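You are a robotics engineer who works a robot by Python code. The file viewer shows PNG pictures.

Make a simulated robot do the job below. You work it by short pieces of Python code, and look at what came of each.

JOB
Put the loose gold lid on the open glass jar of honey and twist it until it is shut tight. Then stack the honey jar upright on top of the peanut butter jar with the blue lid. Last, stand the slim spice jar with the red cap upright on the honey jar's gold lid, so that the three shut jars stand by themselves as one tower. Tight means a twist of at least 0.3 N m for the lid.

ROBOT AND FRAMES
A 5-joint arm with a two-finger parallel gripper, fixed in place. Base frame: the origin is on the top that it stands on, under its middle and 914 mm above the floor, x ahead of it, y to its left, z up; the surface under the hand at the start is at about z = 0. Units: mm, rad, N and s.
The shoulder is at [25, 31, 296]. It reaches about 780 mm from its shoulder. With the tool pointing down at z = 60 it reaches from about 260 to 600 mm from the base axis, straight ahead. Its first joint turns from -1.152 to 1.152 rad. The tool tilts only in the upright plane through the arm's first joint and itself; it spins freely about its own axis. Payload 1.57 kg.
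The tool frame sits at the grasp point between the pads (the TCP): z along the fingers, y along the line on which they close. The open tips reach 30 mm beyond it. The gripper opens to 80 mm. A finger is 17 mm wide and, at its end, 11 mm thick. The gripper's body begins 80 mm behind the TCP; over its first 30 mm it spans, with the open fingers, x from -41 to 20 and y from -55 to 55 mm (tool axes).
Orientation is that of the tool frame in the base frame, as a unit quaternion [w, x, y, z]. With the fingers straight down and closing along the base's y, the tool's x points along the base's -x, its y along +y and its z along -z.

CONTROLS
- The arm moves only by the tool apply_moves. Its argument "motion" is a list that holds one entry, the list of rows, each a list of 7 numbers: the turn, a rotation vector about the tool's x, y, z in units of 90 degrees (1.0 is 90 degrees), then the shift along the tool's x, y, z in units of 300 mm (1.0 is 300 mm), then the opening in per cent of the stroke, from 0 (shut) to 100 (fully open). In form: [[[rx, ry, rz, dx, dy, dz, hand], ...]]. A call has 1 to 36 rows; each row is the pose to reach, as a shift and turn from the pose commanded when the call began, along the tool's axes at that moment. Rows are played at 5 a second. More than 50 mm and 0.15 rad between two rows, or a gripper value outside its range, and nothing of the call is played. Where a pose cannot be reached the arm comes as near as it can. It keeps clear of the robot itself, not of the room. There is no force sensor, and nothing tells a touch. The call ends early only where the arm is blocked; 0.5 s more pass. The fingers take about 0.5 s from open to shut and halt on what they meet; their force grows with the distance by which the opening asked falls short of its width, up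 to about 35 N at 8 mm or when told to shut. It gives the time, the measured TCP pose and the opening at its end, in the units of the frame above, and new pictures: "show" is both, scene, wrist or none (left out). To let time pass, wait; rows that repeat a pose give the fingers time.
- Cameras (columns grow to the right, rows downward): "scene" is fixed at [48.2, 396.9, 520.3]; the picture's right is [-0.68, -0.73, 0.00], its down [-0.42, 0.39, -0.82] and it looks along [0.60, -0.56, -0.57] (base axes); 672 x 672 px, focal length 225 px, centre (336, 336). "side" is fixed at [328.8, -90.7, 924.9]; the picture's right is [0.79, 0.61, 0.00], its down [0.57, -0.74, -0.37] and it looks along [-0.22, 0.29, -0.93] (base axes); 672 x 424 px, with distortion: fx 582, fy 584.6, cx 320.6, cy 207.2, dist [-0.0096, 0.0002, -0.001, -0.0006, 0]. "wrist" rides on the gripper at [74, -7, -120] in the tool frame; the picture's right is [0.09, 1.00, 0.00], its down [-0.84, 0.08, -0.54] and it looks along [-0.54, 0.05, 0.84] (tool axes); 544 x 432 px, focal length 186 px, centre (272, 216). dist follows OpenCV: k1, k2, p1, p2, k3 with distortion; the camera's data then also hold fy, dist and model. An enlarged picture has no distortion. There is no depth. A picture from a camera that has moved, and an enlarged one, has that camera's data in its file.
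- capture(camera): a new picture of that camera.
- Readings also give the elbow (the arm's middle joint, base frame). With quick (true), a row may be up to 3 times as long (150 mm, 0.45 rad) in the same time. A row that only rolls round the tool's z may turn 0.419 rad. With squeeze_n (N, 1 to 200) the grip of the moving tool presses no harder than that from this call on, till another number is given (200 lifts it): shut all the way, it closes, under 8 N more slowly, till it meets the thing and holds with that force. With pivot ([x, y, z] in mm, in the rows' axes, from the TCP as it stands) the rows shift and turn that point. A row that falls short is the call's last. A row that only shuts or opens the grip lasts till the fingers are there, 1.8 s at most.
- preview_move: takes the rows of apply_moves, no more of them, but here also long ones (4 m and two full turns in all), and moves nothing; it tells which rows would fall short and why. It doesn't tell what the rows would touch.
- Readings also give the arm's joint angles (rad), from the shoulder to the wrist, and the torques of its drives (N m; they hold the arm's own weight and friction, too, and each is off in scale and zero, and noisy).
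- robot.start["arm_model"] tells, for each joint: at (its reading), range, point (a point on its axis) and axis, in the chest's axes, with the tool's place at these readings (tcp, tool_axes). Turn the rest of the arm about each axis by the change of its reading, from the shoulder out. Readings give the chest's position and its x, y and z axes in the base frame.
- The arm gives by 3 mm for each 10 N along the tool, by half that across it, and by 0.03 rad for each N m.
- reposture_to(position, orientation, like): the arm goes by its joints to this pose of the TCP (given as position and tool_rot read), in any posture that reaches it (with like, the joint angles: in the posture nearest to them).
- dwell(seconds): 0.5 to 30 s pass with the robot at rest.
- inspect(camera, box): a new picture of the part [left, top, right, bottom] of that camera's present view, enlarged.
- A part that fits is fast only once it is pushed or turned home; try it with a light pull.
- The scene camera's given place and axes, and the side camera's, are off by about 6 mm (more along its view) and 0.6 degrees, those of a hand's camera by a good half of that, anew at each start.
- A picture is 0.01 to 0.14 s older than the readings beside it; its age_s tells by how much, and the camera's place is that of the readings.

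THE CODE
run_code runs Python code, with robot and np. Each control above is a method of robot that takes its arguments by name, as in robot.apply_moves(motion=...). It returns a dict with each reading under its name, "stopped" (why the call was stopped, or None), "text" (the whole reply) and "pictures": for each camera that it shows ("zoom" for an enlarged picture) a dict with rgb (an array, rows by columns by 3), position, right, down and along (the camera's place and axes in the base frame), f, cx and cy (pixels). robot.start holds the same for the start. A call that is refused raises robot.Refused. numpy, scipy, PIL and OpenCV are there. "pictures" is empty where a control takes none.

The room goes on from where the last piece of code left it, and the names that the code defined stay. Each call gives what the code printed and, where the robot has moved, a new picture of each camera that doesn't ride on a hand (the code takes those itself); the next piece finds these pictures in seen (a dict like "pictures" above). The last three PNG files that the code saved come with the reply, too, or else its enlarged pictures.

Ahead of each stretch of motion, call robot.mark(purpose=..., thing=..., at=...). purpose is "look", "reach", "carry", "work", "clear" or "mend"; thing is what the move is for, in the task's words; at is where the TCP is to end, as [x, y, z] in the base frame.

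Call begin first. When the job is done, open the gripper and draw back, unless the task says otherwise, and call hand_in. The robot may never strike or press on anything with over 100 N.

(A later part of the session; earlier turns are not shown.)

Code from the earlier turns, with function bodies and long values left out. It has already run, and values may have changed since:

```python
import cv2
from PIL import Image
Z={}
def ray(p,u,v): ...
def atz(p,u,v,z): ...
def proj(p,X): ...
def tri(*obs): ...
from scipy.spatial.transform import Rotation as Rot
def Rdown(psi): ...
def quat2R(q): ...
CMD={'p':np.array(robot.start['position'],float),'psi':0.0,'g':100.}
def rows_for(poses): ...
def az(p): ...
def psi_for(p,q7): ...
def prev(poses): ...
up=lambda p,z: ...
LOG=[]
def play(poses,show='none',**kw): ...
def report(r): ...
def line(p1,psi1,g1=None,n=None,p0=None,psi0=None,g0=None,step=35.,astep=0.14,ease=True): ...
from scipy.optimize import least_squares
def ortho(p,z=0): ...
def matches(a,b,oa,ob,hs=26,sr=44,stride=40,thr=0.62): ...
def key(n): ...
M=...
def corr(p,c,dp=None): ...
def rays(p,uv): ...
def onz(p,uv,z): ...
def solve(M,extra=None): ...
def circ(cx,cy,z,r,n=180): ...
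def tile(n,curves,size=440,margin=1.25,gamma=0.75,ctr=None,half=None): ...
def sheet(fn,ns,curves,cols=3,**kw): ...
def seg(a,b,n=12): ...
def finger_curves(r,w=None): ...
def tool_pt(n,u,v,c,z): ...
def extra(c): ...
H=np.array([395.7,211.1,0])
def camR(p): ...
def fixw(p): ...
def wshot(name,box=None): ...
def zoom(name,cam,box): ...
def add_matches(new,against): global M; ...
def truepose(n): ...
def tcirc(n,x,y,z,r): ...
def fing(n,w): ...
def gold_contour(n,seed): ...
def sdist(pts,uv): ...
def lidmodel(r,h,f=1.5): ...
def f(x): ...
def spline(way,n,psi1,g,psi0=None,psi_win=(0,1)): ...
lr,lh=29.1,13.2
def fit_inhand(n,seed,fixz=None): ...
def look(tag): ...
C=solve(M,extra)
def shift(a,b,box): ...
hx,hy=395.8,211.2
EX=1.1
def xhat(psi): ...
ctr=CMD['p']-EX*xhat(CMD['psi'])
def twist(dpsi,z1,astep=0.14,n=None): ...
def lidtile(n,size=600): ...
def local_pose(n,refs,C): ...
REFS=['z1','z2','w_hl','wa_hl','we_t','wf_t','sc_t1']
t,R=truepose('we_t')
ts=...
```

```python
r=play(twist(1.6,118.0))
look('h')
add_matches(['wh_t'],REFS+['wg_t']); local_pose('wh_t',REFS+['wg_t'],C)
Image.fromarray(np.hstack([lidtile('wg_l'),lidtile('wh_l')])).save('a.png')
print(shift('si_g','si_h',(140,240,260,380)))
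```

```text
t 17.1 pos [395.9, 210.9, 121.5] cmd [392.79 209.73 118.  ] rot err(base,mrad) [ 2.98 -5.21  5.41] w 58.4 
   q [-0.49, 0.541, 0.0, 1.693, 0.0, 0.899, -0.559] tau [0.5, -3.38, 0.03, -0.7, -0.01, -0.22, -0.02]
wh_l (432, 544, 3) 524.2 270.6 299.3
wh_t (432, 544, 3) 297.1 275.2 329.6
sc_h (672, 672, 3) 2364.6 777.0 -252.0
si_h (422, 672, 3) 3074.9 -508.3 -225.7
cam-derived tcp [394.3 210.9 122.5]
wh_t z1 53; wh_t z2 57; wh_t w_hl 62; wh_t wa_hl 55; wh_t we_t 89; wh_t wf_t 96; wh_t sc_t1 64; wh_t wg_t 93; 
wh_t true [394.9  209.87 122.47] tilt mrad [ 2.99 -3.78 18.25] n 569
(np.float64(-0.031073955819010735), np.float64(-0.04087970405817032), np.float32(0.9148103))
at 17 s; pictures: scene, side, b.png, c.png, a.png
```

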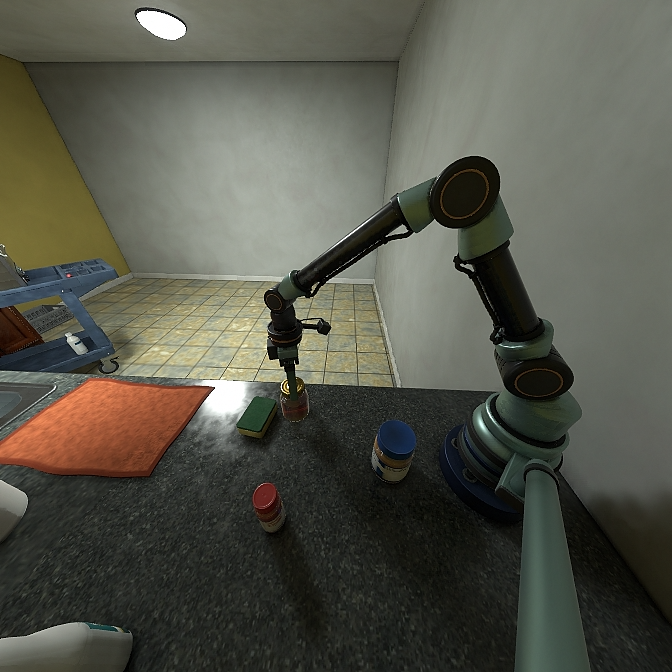

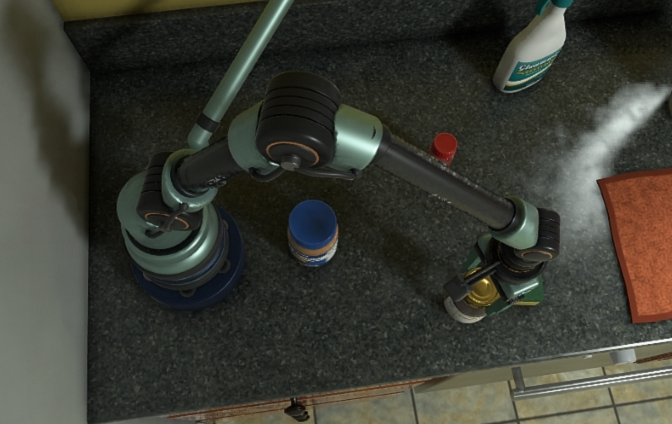

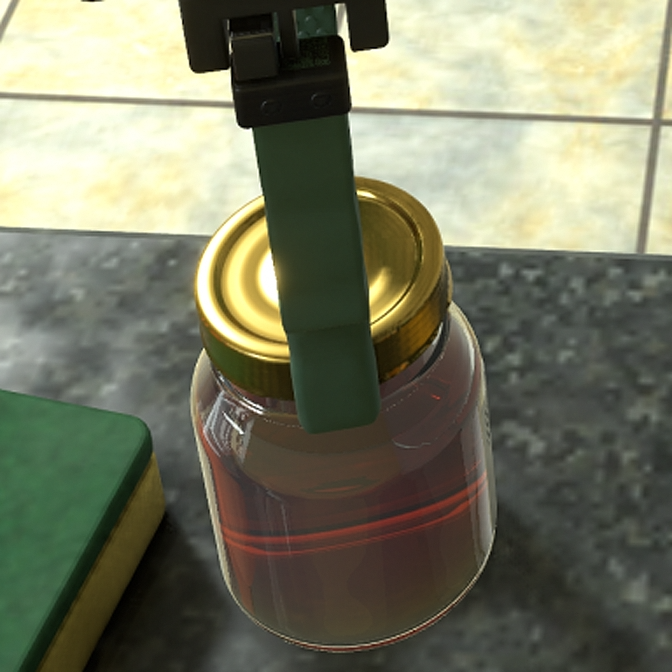

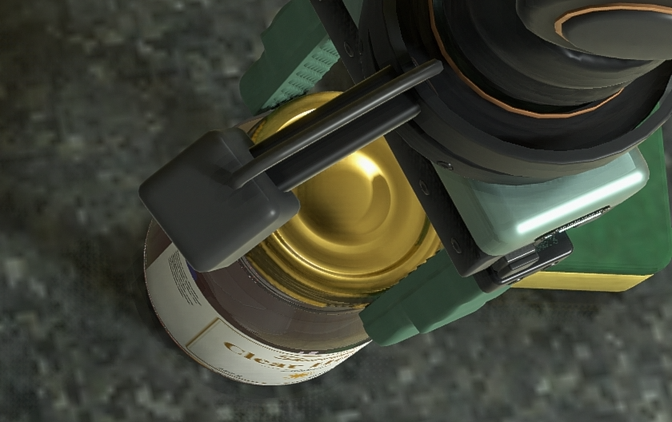

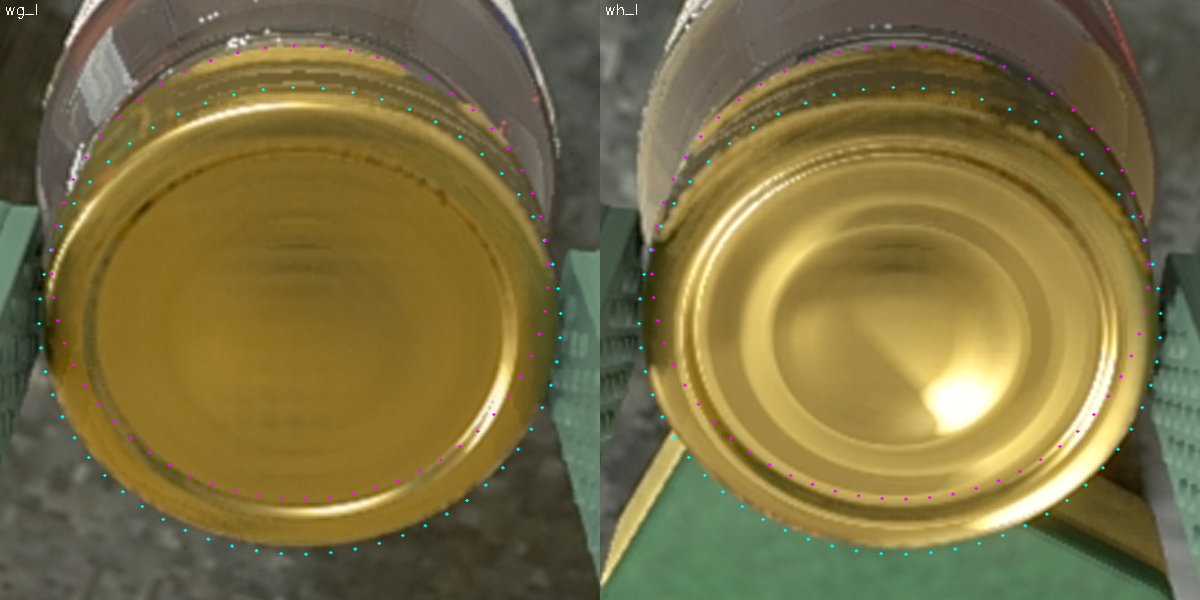

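```python
robot.mark(purpose='mend',thing='gold lid',at=[396,210,119])
pc=np.array([393.5,210.4,118.5]); ps0=CMD['psi']; ps1=psi_for(H,-2.95)
r=play([(CMD['p'].copy(),ps0,88),(pc,ps0,88)]+line(pc,ps1,88,p0=pc,g0=88,astep=0.36))
look('i')
add_matches(['wi_t'],REFS); local_pose('wi_t',REFS,C)
Image.fromarray(np.hstack([lidtile('wf_l'),lidtile('wi_l')])).save('a.png')
ts=[tile(n,[circ(395.7,210.3,88+lh-.5,lr-.4),circ(395.7,210.3,88,lr)],size=600) for n in ['sc_i','si_i','wi_l','sc_f']]
Image.fromarray(np.vstack([np.hstack(ts[:2]),np.hstack(ts[2:])])).save('c.png')
print(shift('si_g','si_i',(140,240,260,380)))
```

```text
t 19.7 pos [394.5, 211.2, 118.0] cmd [393.5 210.4 118.5] rot err(base,mrad) [-2.57  3.66 -1.4 ] w 70.3 
   q [-0.49, 0.557, 0.0, 1.684, 0.0, 0.904, -2.95] tau [-0.4, -7.58, 0.04, -2.73, 0.01, 0.01, -0.08]
wi_l (432, 544, 3) 524.2 270.6 299.3
wi_t (432, 544, 3) 297.1 275.2 329.6
sc_i (672, 672, 3) 2364.6 777.0 -252.0
si_i (422, 672, 3) 3074.9 -508.3 -225.7
cam-derived tcp [394.6 211.5 118. ]
wi_t z1 23; wi_t z2 34; wi_t w_hl 35; wi_t wa_hl 34; wi_t we_t 175; wi_t wf_t 197; wi_t sc_t1 64; 
wi_t true [395.23 210.17 119.04] tilt mrad [-2.22  2.93 -7.48] n 562
(np.float64(-0.17812593281269073), np.float64(0.06954079866409302), np.float32(0.93666184))
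at 20 s; pictures: scene, side, b.png, a.png, c.png
```

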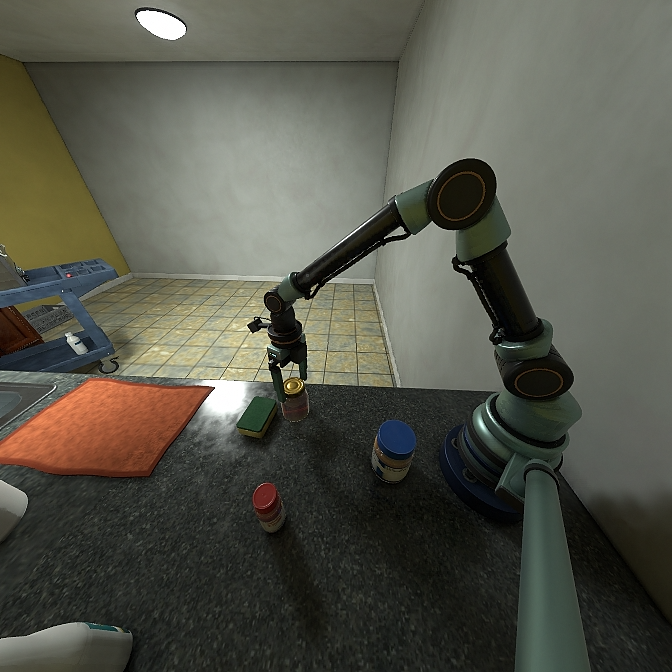

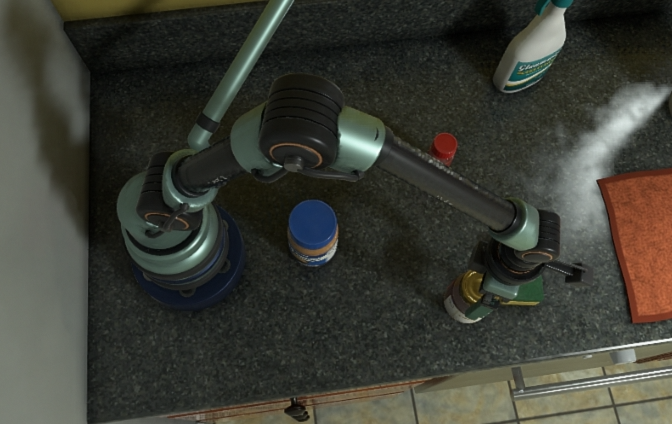

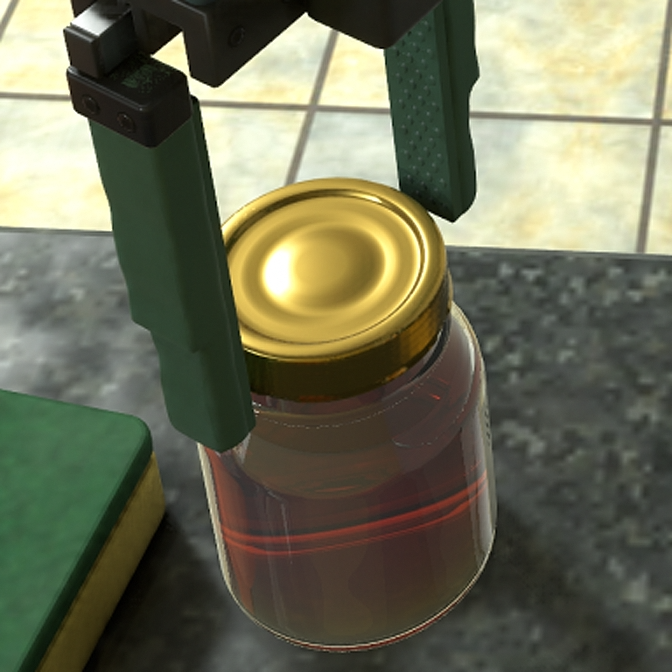

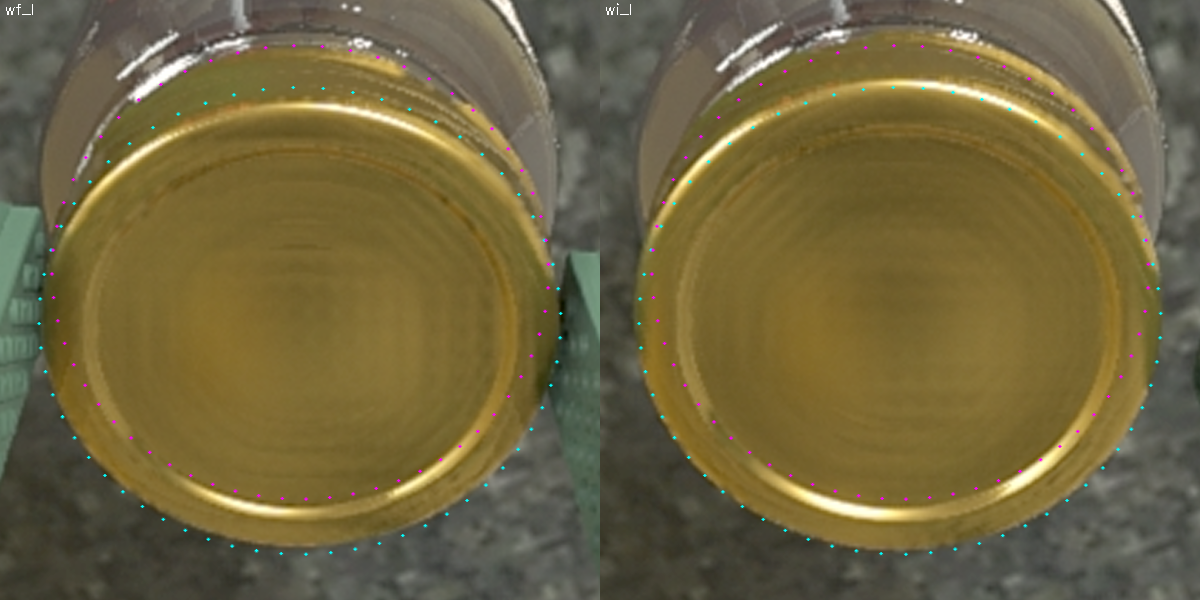

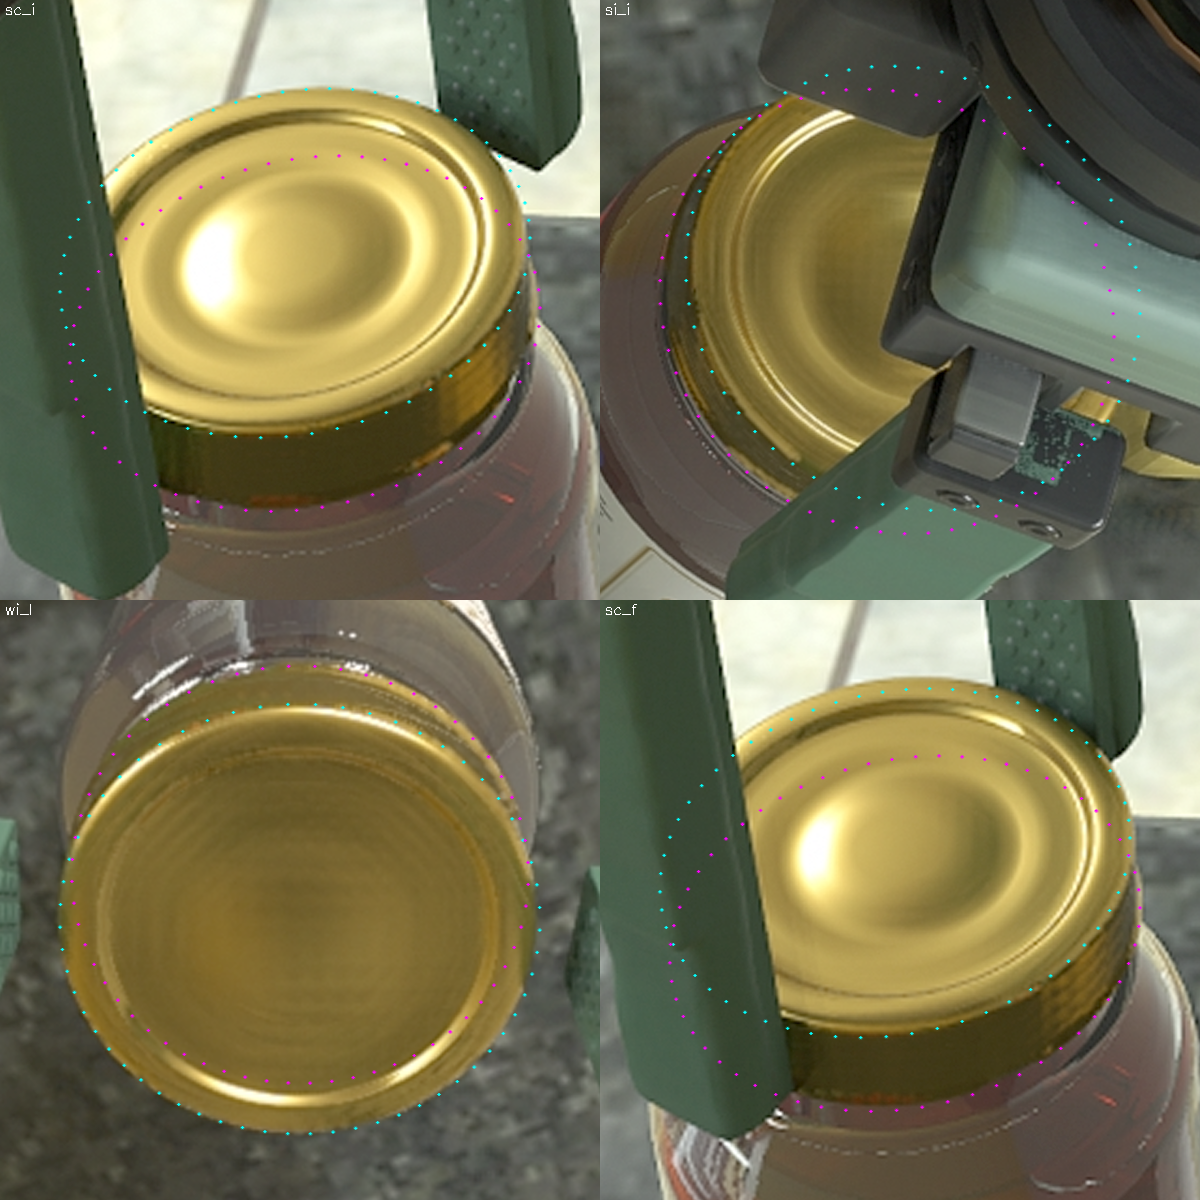

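```python
robot.mark(purpose='work',thing='gold lid',at=[396,211,115])
pc=CMD['p']+[0.7,0.4,0]
r=play([(pc,CMD['psi'],0)])
EX=0.; ctr=pc.copy()
n=12; ps=CMD['psi']
rows=[(up(pc,116.3),ps+0.1,0)]+[(up(pc,116.3-1.7*(i+1)/20),ps+0.1+2.9*(i+1)/20,0) for i in range(20)]
r=play(rows)
look('j')
add_matches(['wj_t'],REFS+['wh_t']); local_pose('wj_t',REFS+['wh_t'],C)
Image.fromarray(np.hstack([lidtile('wi_l'),lidtile('wj_l')])).save('a.png')
print(shift('si_i','si_j',(140,240,260,380)))
```

```text
t 20.7 pos [394.5, 211.4, 118.0] cmd [394.2 210.8 118.5] rot err(base,mrad) [-2.57  3.66  0.58] w 57.4 
   q [-0.49, 0.557, 0.0, 1.682, 0.0, 0.906, -2.951] tau [-0.38, -7.55, 0.04, -2.71, 0.01, -0.02, -0.06]
t 25.5 pos [395.4, 212.3, 118.0] cmd [394.2 210.8 114.6] rot err(base,mrad) [-2.39  1.51  3.33] w 57.4 
   q [-0.49, 0.56, 0.0, 1.682, 0.0, 0.899, 0.047] tau [1.25, -5.42, 0.03, -2.04, 0.02, -0.42, 0.01]
wj_l (432, 544, 3) 524.2 270.6 299.3
wj_t (432, 544, 3) 297.1 275.2 329.6
sc_j (672, 672, 3) 2364.6 777.0 -252.0
si_j (422, 672, 3) 3074.9 -508.3 -225.7
cam-derived tcp [396.8 211.6 117.9]
wj_t z1 43; wj_t z2 70; wj_t w_hl 79; wj_t wa_hl 51; wj_t we_t 88; wj_t wf_t 88; wj_t sc_t1 49; wj_t wh_t 120; 
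wj_t true [394.38 210.57 117.28] tilt mrad [0.1  1.51 4.89] n 588
(np.float64(-7.5289144814014435), np.float64(-3.466352641582489), np.float32(0.8822977))
at 25 s; pictures: scene, side, b.png, c.png, a.png
```

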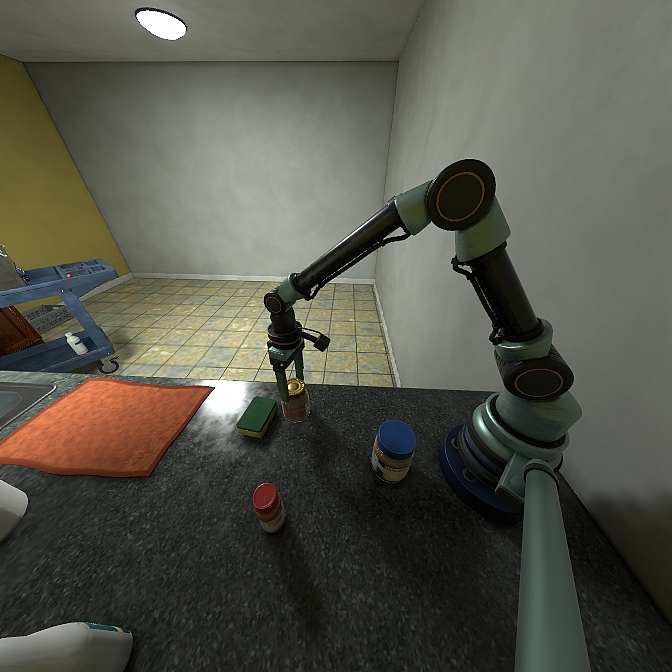

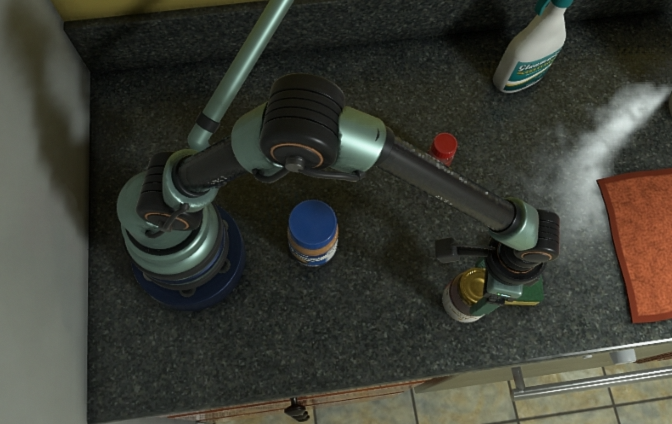

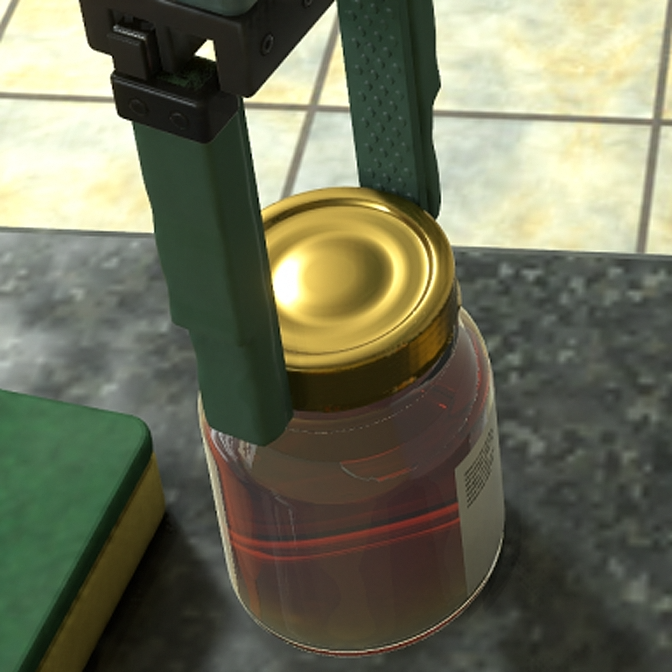

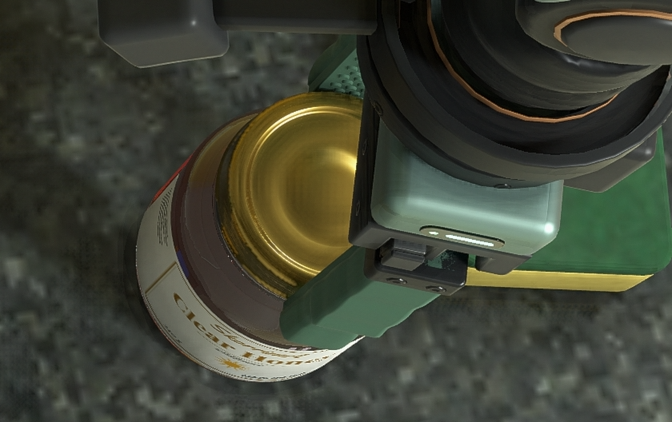

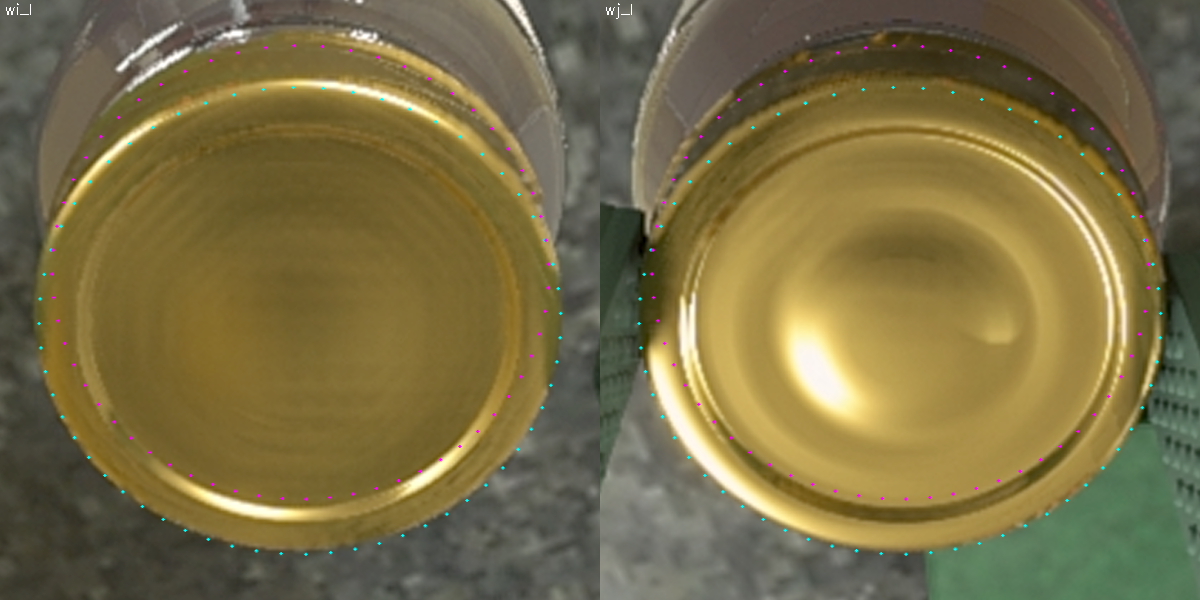

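```python
zs=np.arange(12,56,0.4)
def unwrap(n,cx,cy,th,r=34.5,z0=0):
    q=corr(Z[n],C); T,ZZ=np.meshgrid(th,zs[::-1]); X=np.stack([cx+r*np.cos(T),cy+r*np.sin(T),ZZ+z0],-1)
    uv=proj(q,X).astype(np.float32); im=cv2.remap(Z[n]['rgb'],uv[...,0]-.5,uv[...,1]-.5,cv2.INTER_CUBIC)
    V=q['position']-X; V/=np.linalg.norm(V,axis=-1,keepdims=True); vis=(V[...,0]*np.cos(T)+V[...,1]*np.sin(T))>0.05
    return im*vis[...,None]
th=np.radians(np.arange(-240,120,0.5))
def strip(items,fn):
    ims=[]
    for n,cx,cy in items:
        im=unwrap(n,cx,cy,th).astype(np.uint8); im=(255*(im/255.)**0.7).astype(np.uint8); im=cv2.resize(im,None,fx=2,fy=1.4)
        for a in range(-240,120,10):
            x=int((a+240)*4); cv2.line(im,(x,0),(x,8 if a%30 else 16),(0,255,255))
            if a%30==0: cv2.putText(im,str(a),(x+2,24),0,.4,(0,255,255))
        cv2.putText(im,n,(4,60),0,.6,(255,255,0)); ims.append(im)
    Image.fromarray(np.vstack(ims)).save(fn)
strip([('si_i',395.9,210.6),('si_j',393.8,210.2),('sc_i',395.9,210.6),('sc_j',393.8,210.2),('wi_l',395.9,210.6),('wj_l',393.8,210.2)],'a.png')
sheet('b.png',['sc_j','si_j','wj_l'],[circ(393.8,210.2,86.5+lh-.5,lr-.4),circ(393.8,210.2,86.5,lr),circ(393.8,210.2,5,34.5)],cols=3,size=460,margin=1.1)
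```

```text
at 25 s; pictures: a.png, b.png
```

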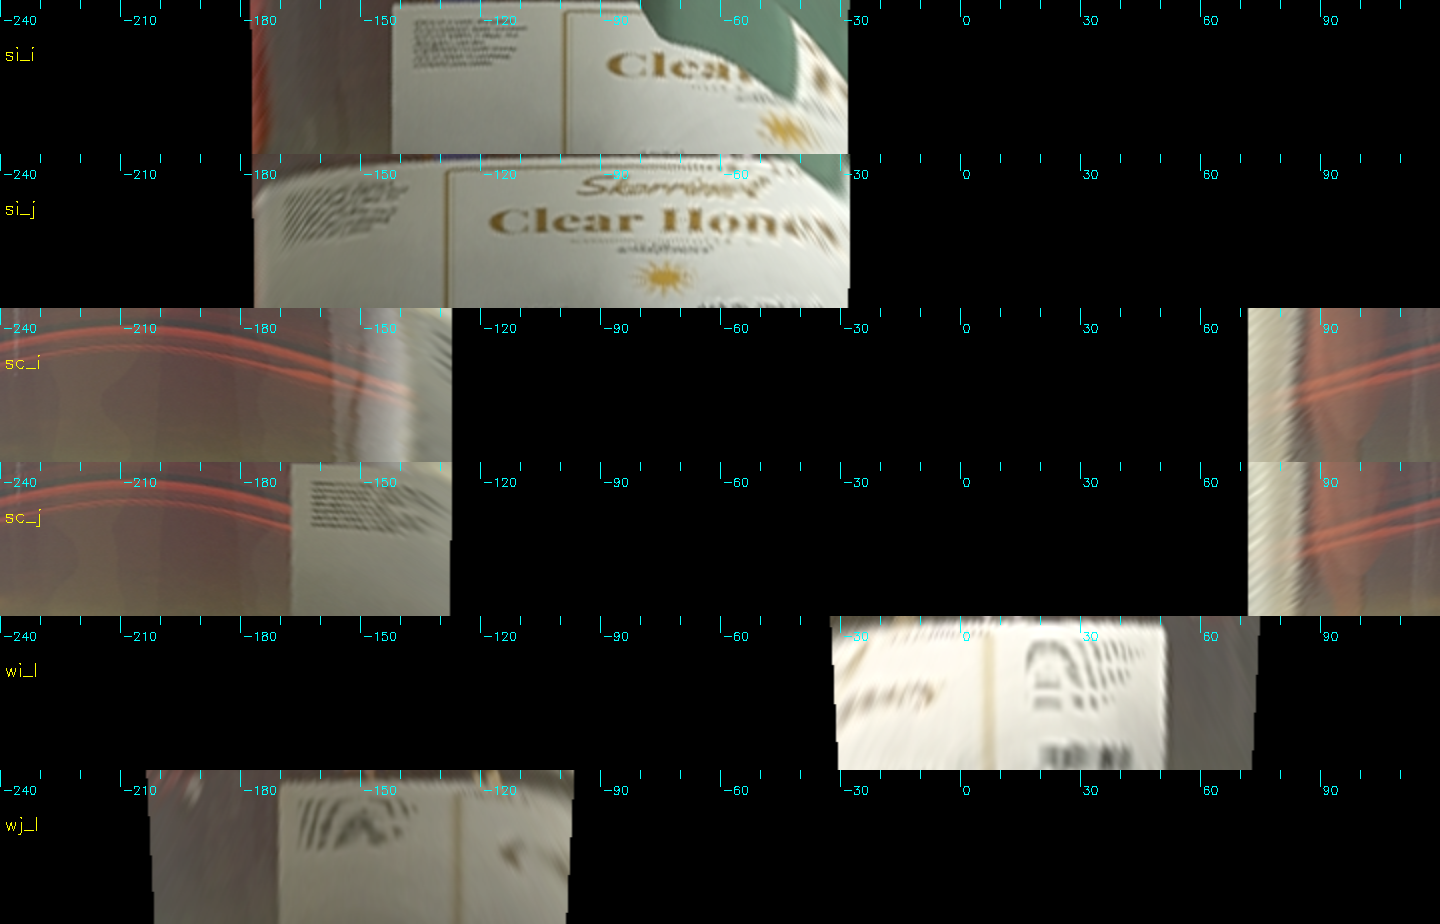

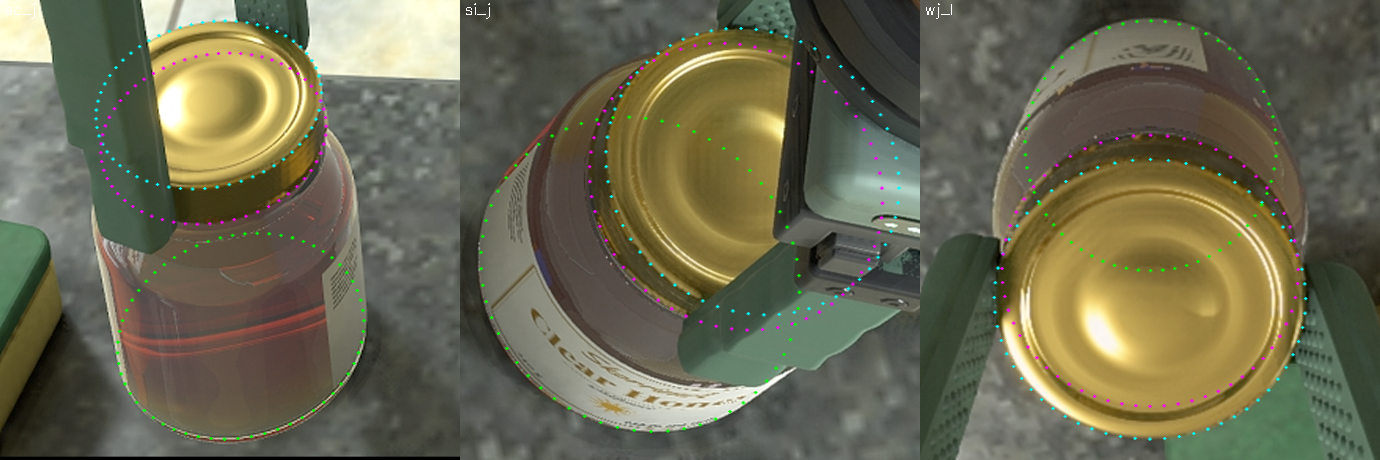

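```python
EX=-0.7; ctr=CMD['p']-EX*xhat(CMD['psi'])+[0.3,0,0]
ps=CMD['psi']; dps=2.9
zz=[111,108.3]+list(np.linspace(108.1,106.4,19)); ss=np.r_[0.0,0.03,np.linspace(0.08,1,19)]
rows=[(up(ctr+EX*xhat(ps+dps*s),z),ps+dps*s,0) for s,z in zip(ss,zz)]
r=play(rows)
look('k')
add_matches(['wk_t'],REFS+['wj_t']); local_pose('wk_t',REFS+['wj_t'],C)
Image.fromarray(np.hstack([lidtile('wj_l'),lidtile('wk_l')])).save('a.png')
strip([('si_j',393.8,210.2),('si_k',394.5,210.5),('sc_j',393.8,210.2),('sc_k',394.5,210.5),('wk_l',394.5,210.5)],'c.png')
```

```text
t 30.0 pos [398.1, 211.0, 115.2] cmd [393.32 210.06 106.4 ] rot err(base,mrad) [ 5.23 -8.76  8.01] w 57.4 
   q [-0.489, 0.562, 0.0, 1.686, 0.0, 0.883, 2.941] tau [-0.58, 1.11, -0.02, 2.02, 0.01, 0.1, 0.1]
wk_l (432, 544, 3) 524.2 270.6 299.3
wk_t (432, 544, 3) 297.1 275.2 329.6
sc_k (672, 672, 3) 2364.6 777.0 -252.0
si_k (422, 672, 3) 3074.9 -508.3 -225.7
cam-derived tcp [396.9 211.7 115.3]
wk_t z1 30; wk_t z2 27; wk_t w_hl 53; wk_t wa_hl 28; wk_t we_t 114; wk_t wf_t 119; wk_t sc_t1 66; wk_t wj_t 83; 
wk_t true [397.7  210.87 115.94] tilt mrad [ 3.79 -8.46 14.24] n 520
at 30 s; pictures: scene, side, b.png, a.png, c.png
```

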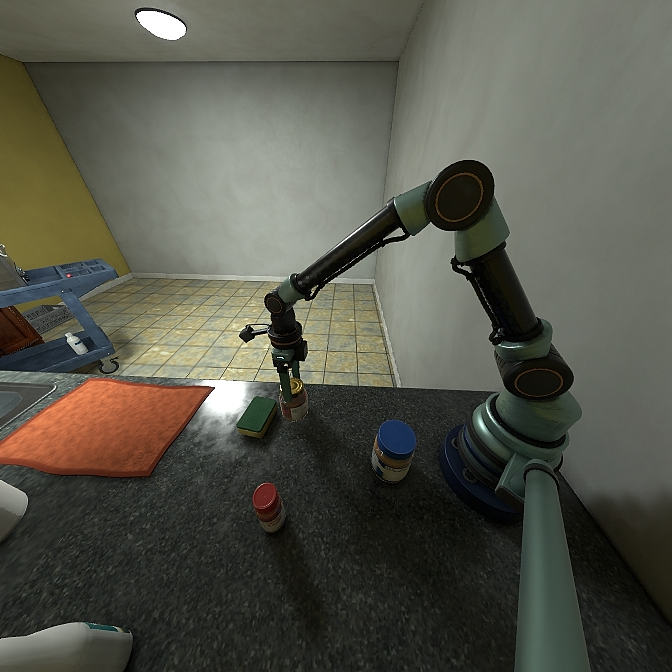

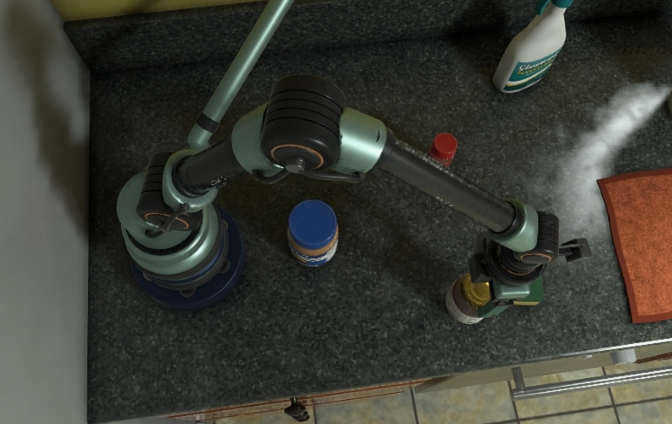

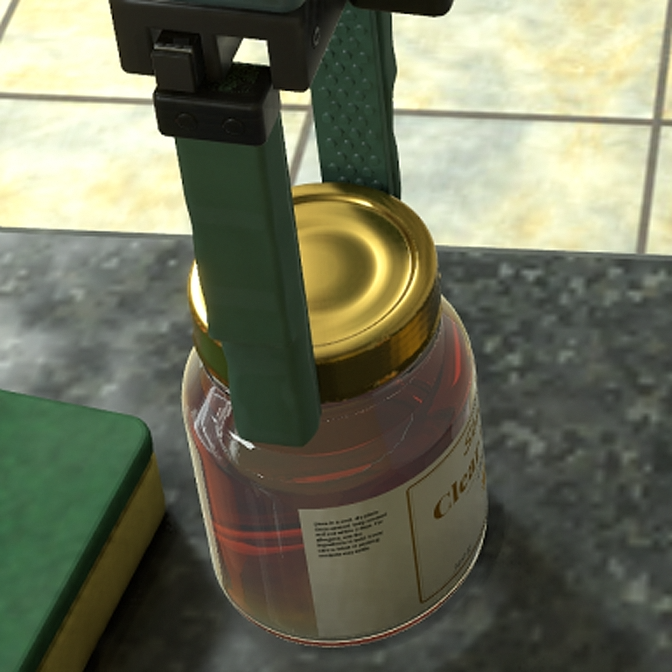

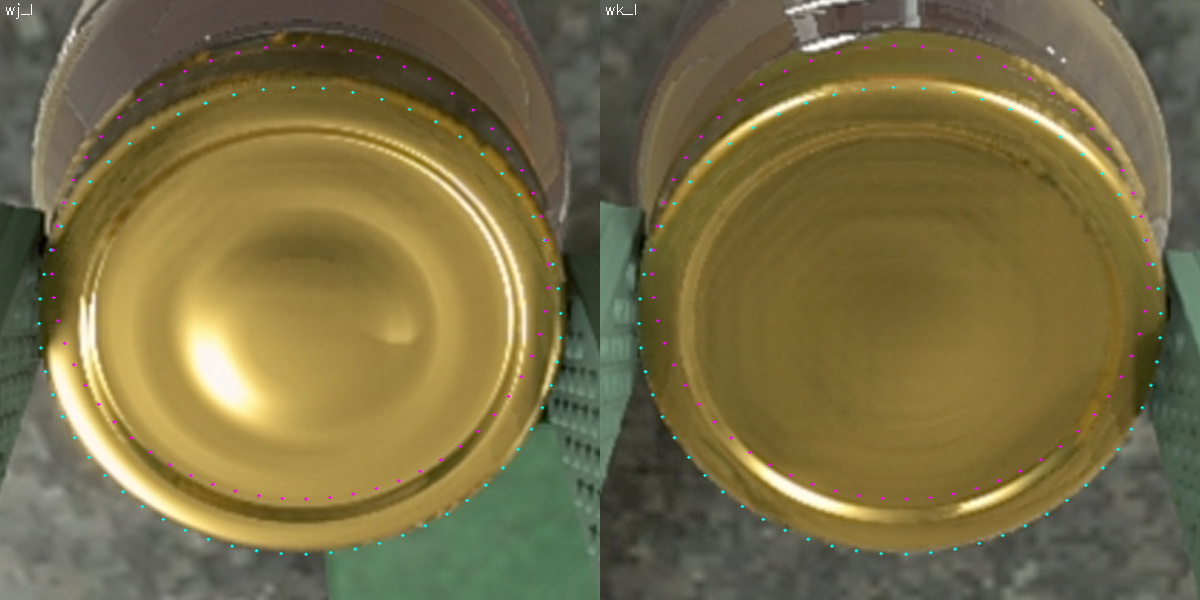

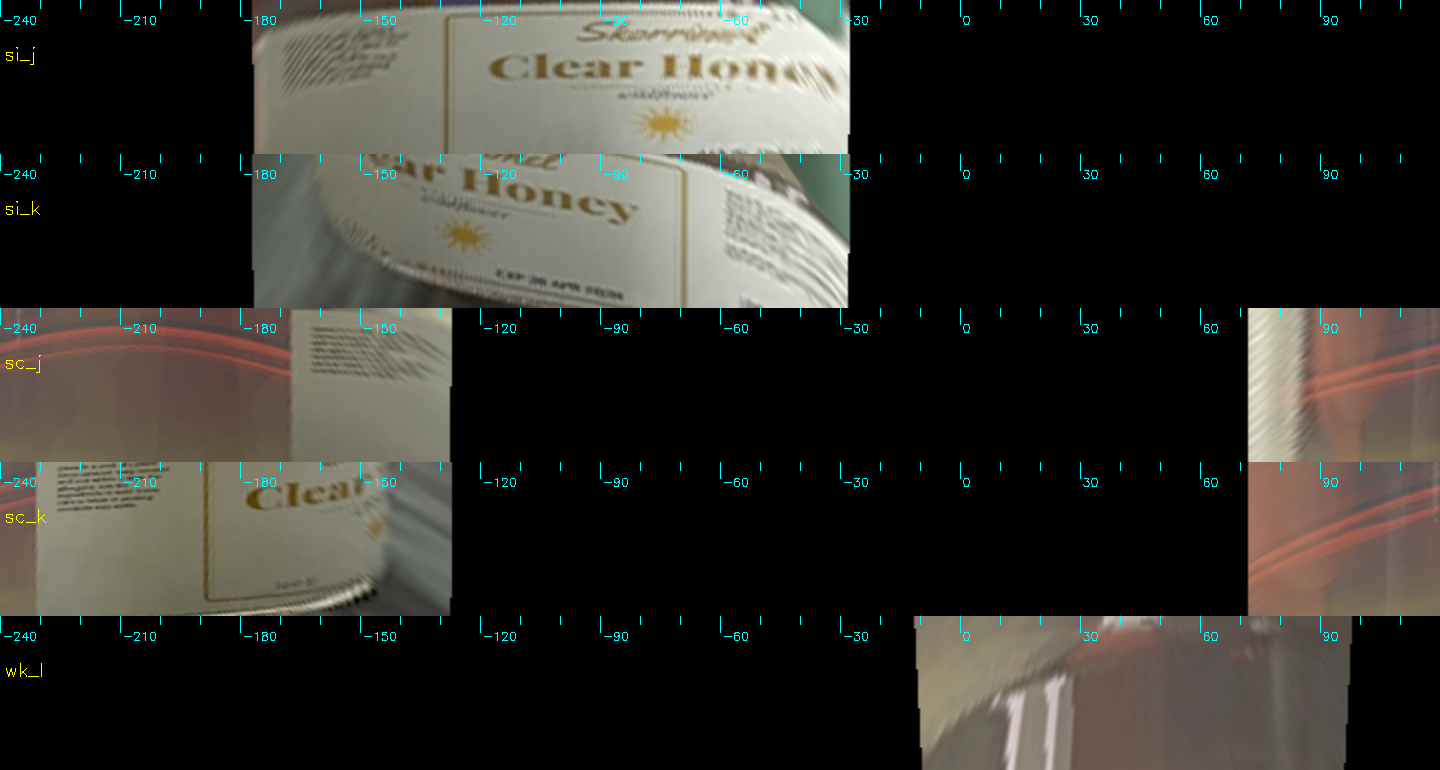

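```python
robot.mark(purpose='work',thing='gold lid',at=[398,211,114])
ps0=CMD['psi']; ps1=ps0-2.4
pu=np.array([396.9,211.5,115.4]); pc=np.array([397.2,211.6,113.5])
rows=[((CMD['p']+pu)/2,ps0,0),(pu,ps0,0),(pu,ps0,88),(pc,ps0-0.12,88)]+line(pc,ps1,88,p0=pc,psi0=ps0-0.12,g0=88,astep=0.36)+[(pc,ps1,0)]
r=play(rows)
look('l')
add_matches(['wl_t'],REFS+['wj_t']); local_pose('wl_t',REFS+['wj_t'],C)
Image.fromarray(np.hstack([lidtile('wk_l'),lidtile('wl_l')])).save('a.png')
strip([('si_k',398.4,211.4),('si_l',398.4,211.4),('sc_k',398.4,211.4),('sc_l',398.4,211.4),('wl_l',398.4,211.4)],'c.png')
```

```text
t 33.9 pos [398.7, 211.9, 113.4] cmd [397.2 211.6 113.5] rot err(base,mrad) [ 2.   -0.06 -0.06] w 58.3 
   q [-0.489, 0.574, 0.0, 1.672, 0.0, 0.89, 0.548] tau [-0.39, -7.5, -0.02, -2.68, -0.01, 0.04, -0.06]
wl_l (432, 544, 3) 524.2 270.6 299.3
wl_t (432, 544, 3) 297.1 275.2 329.6
sc_l (672, 672, 3) 2364.6 777.0 -252.0
si_l (422, 672, 3) 3074.9 -508.3 -225.7
cam-derived tcp [399.2 213.7 113.4]
wl_t z1 46; wl_t z2 79; wl_t w_hl 83; wl_t wa_hl 46; wl_t we_t 72; wl_t wf_t 74; wl_t sc_t1 48; wl_t wj_t 137; 
wl_t true [397.87 211.56 114.06] tilt mrad [ 1.48 -1.61  1.6 ] n 585
at 34 s; pictures: scene, side, b.png, a.png, c.png
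```

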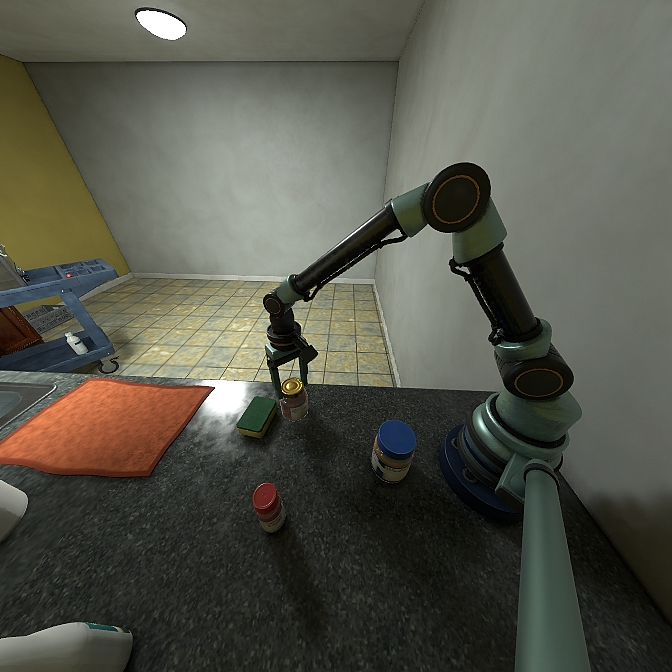

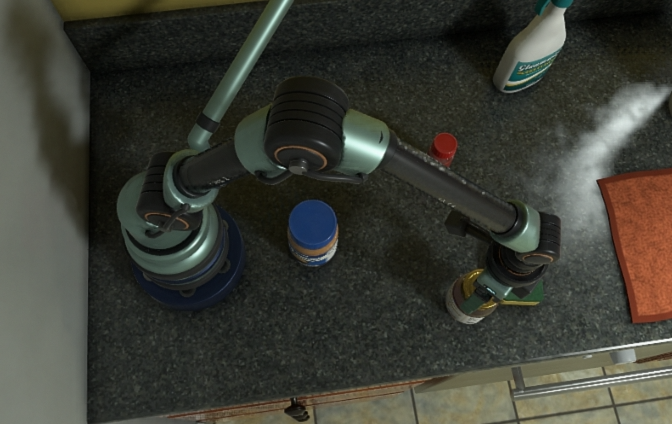

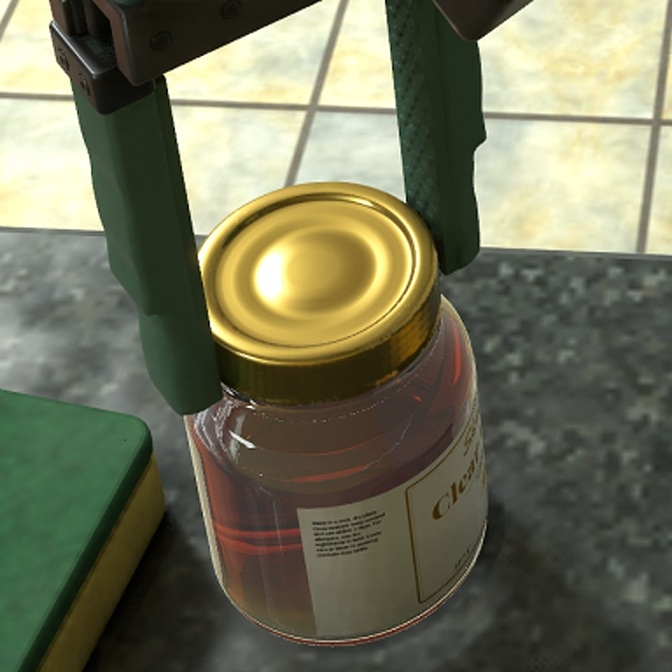

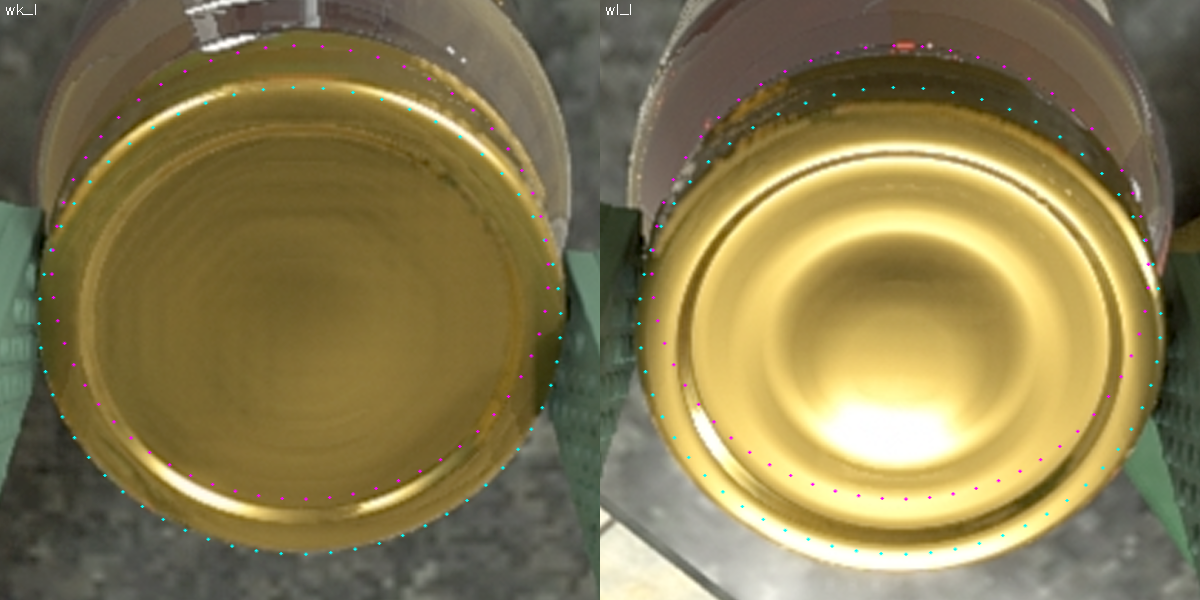

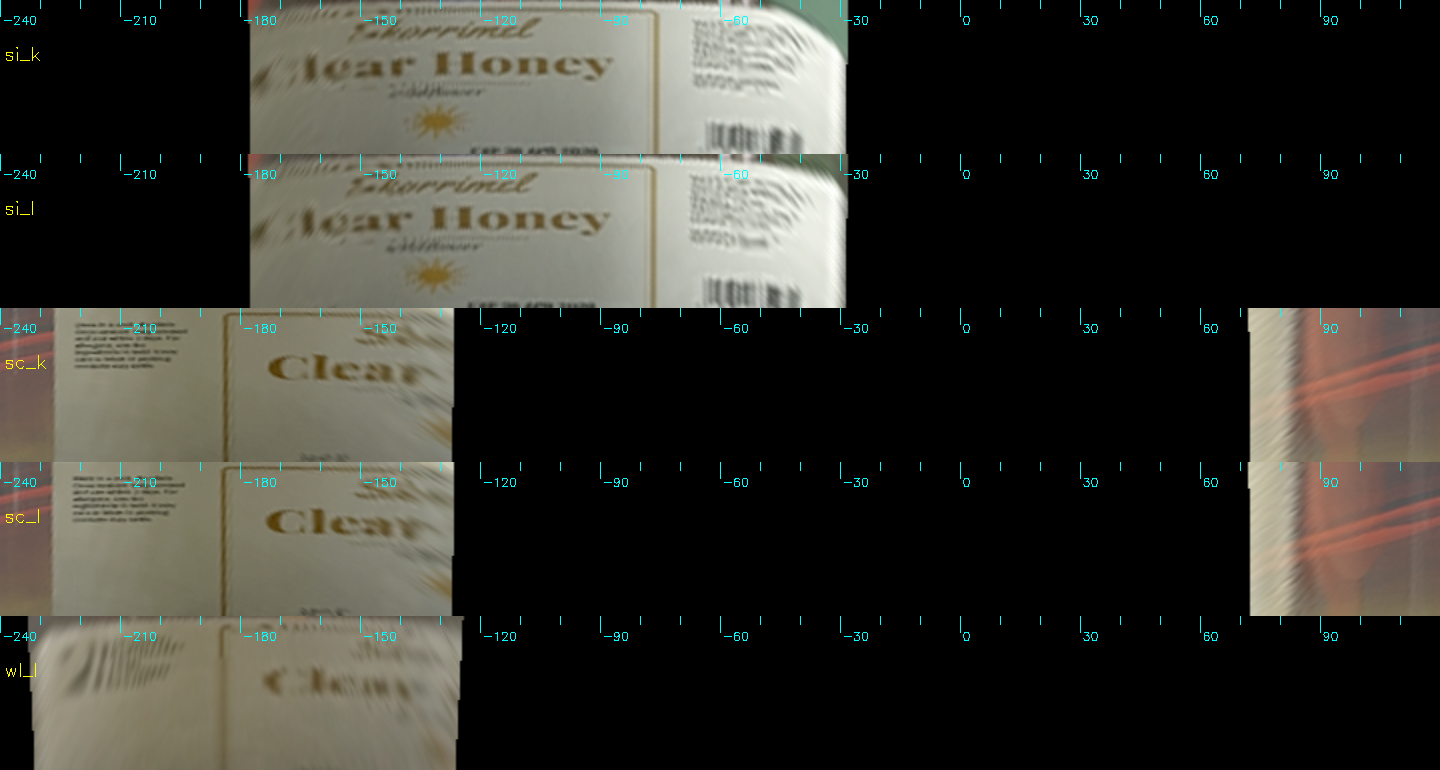

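```python
def fit_xy(n,seed,zb):
    c=gold_contour(n,seed); q=corr(Z[n],C); t,R=truepose(n); mm=160/q['f']
    def X(x): return (lidmodel(lr,lh)*[1,1,-1]+[x[0],x[1],zb])@R.T+t
    s=least_squares(lambda x:sdist(c,proj(q,X(x)))*mm,[0,0.],loss='cauchy',f_scale=0.2); print(n,s.x,np.median(abs(s.fun))); return s.x
fit_xy('wk_l',(267,240),30.8); ex=fit_xy('wl_l',(267,240),29.0)
CMD['lean']=0.0
def Rfull(p,psi,lean):
    a=az(p); return Rot.from_rotvec(lean*np.array([-np.sin(a),np.cos(a),0])).as_matrix()@Rdown(psi)
def rows_for(poses):
    Rc=Rfull(CMD['p'],CMD['psi'],CMD['lean']); out=[]
    for ps_ in poses:
        p,psi,g=ps_[:3]; ln=ps_[3] if len(ps_)>3 else 0.
        d=Rc.T@(np.asarray(p,float)-CMD['p'])/300
        if ln==0 and CMD['lean']==0: rv=np.array([0,0,psi-CMD['psi']])
        else:
            assert abs(psi-CMD['psi'])<3.0
            rv=Rot.from_matrix(Rc.T@Rfull(p,psi,ln)).as_rotvec()
        out.append([*map(float,rv/(np.pi/2)),*map(float,d),float(g)])
    return out
def play(poses,show='none',**kw):
    r=robot.apply_moves(motion=[rows_for(poses)],show=show,**kw)
    p,psi,g=poses[-1][:3]
    if r['stopped'] is None: CMD.update(p=np.array(p,float),psi=psi,g=g,lean=poses[-1][3] if len(poses[-1])>3 else 0.)
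    else: print('STOPPED',r['stopped'],r['text'])
    LOG.append(r); report(r); return r
EX=float(np.clip(-ex[0],0,1.8)); ctr=CMD['p']-EX*xhat(CMD['psi']); PS=CMD['psi']; Z0=CMD['p'][2]
rad=np.array([np.cos(az(ctr)),np.sin(az(ctr)),0])
def pressed(F,dpsi):
    return (up(ctr+EX*xhat(PS+dpsi)-0.16*F*rad,Z0-0.44*F),PS+dpsi,0,0.00062*F)
r=play([pressed(F,0) for F in (12,26,38,46)]+[pressed(48,d) for d in np.linspace(0.1,0.7,7)])
look('m')
Image.fromarray(np.hstack([lidtile('wl_l'),lidtile('wm_l')])).save('a.png')
strip([('si_l',398.6,211.6),('si_m',398.6,211.6),('sc_l',398.6,211.6),('sc_m',398.6,211.6)],'c.png')
```

```text
wk_l [ 1.06 -0.33] 0.24561215269347642
wl_l [-0.8   0.16] 0.19048464291046696
STOPPED stopped in row 5: the arm was blocked; the commanded pose is now the measured one time: 35.4
position: [399.6, 211.8, 111.7]
tool_rot: [0.0, 0.031, 1.0, 0.0]
gripper_width: 58.3
joint angles: [-0.489, 0.579, 0.0, 1.67, 0.0, 0.892, 0.552]
joint torques: [-0.56, -7.71, 0.12, -2.12, 0.0, 0.08, -0.04]
elbow: [178.2, 93.6, 497.9]
joints allow a turn about the tool's z of: [2.443, -3.491]
chest position: [0.5, -0.3, 295.5]
chest axes: [[1.0, 0.0, 0.0], [0.0, 1.0, 0.0], [0.0, 0.0, 1.0]]
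stopped in row 5: the arm was blocked; the commanded pose is now the measured one
t 35.4 pos [399.6, 211.8, 111.7] cmd [397.2 211.6 113.5] rot err(base,mrad) [ 0.    0.   -2.06] w 58.3 
   q [-0.489, 0.579, 0.0, 1.67, 0.0, 0.892, 0.552] tau [-0.56, -7.71, 0.12, -2.12, 0.0, 0.08, -0.04]
wm_l (432, 544, 3) 524.2 270.6 299.3
wm_t (432, 544, 3) 297.1 275.2 329.6
sc_m (672, 672, 3) 2364.6 777.0 -252.0
si_m (422, 672, 3) 3074.9 -508.3 -225.7
cam-derived tcp [398.8 212.6 114.1]
at 35 s; pictures: scene, side, b.png, a.png, c.png
```

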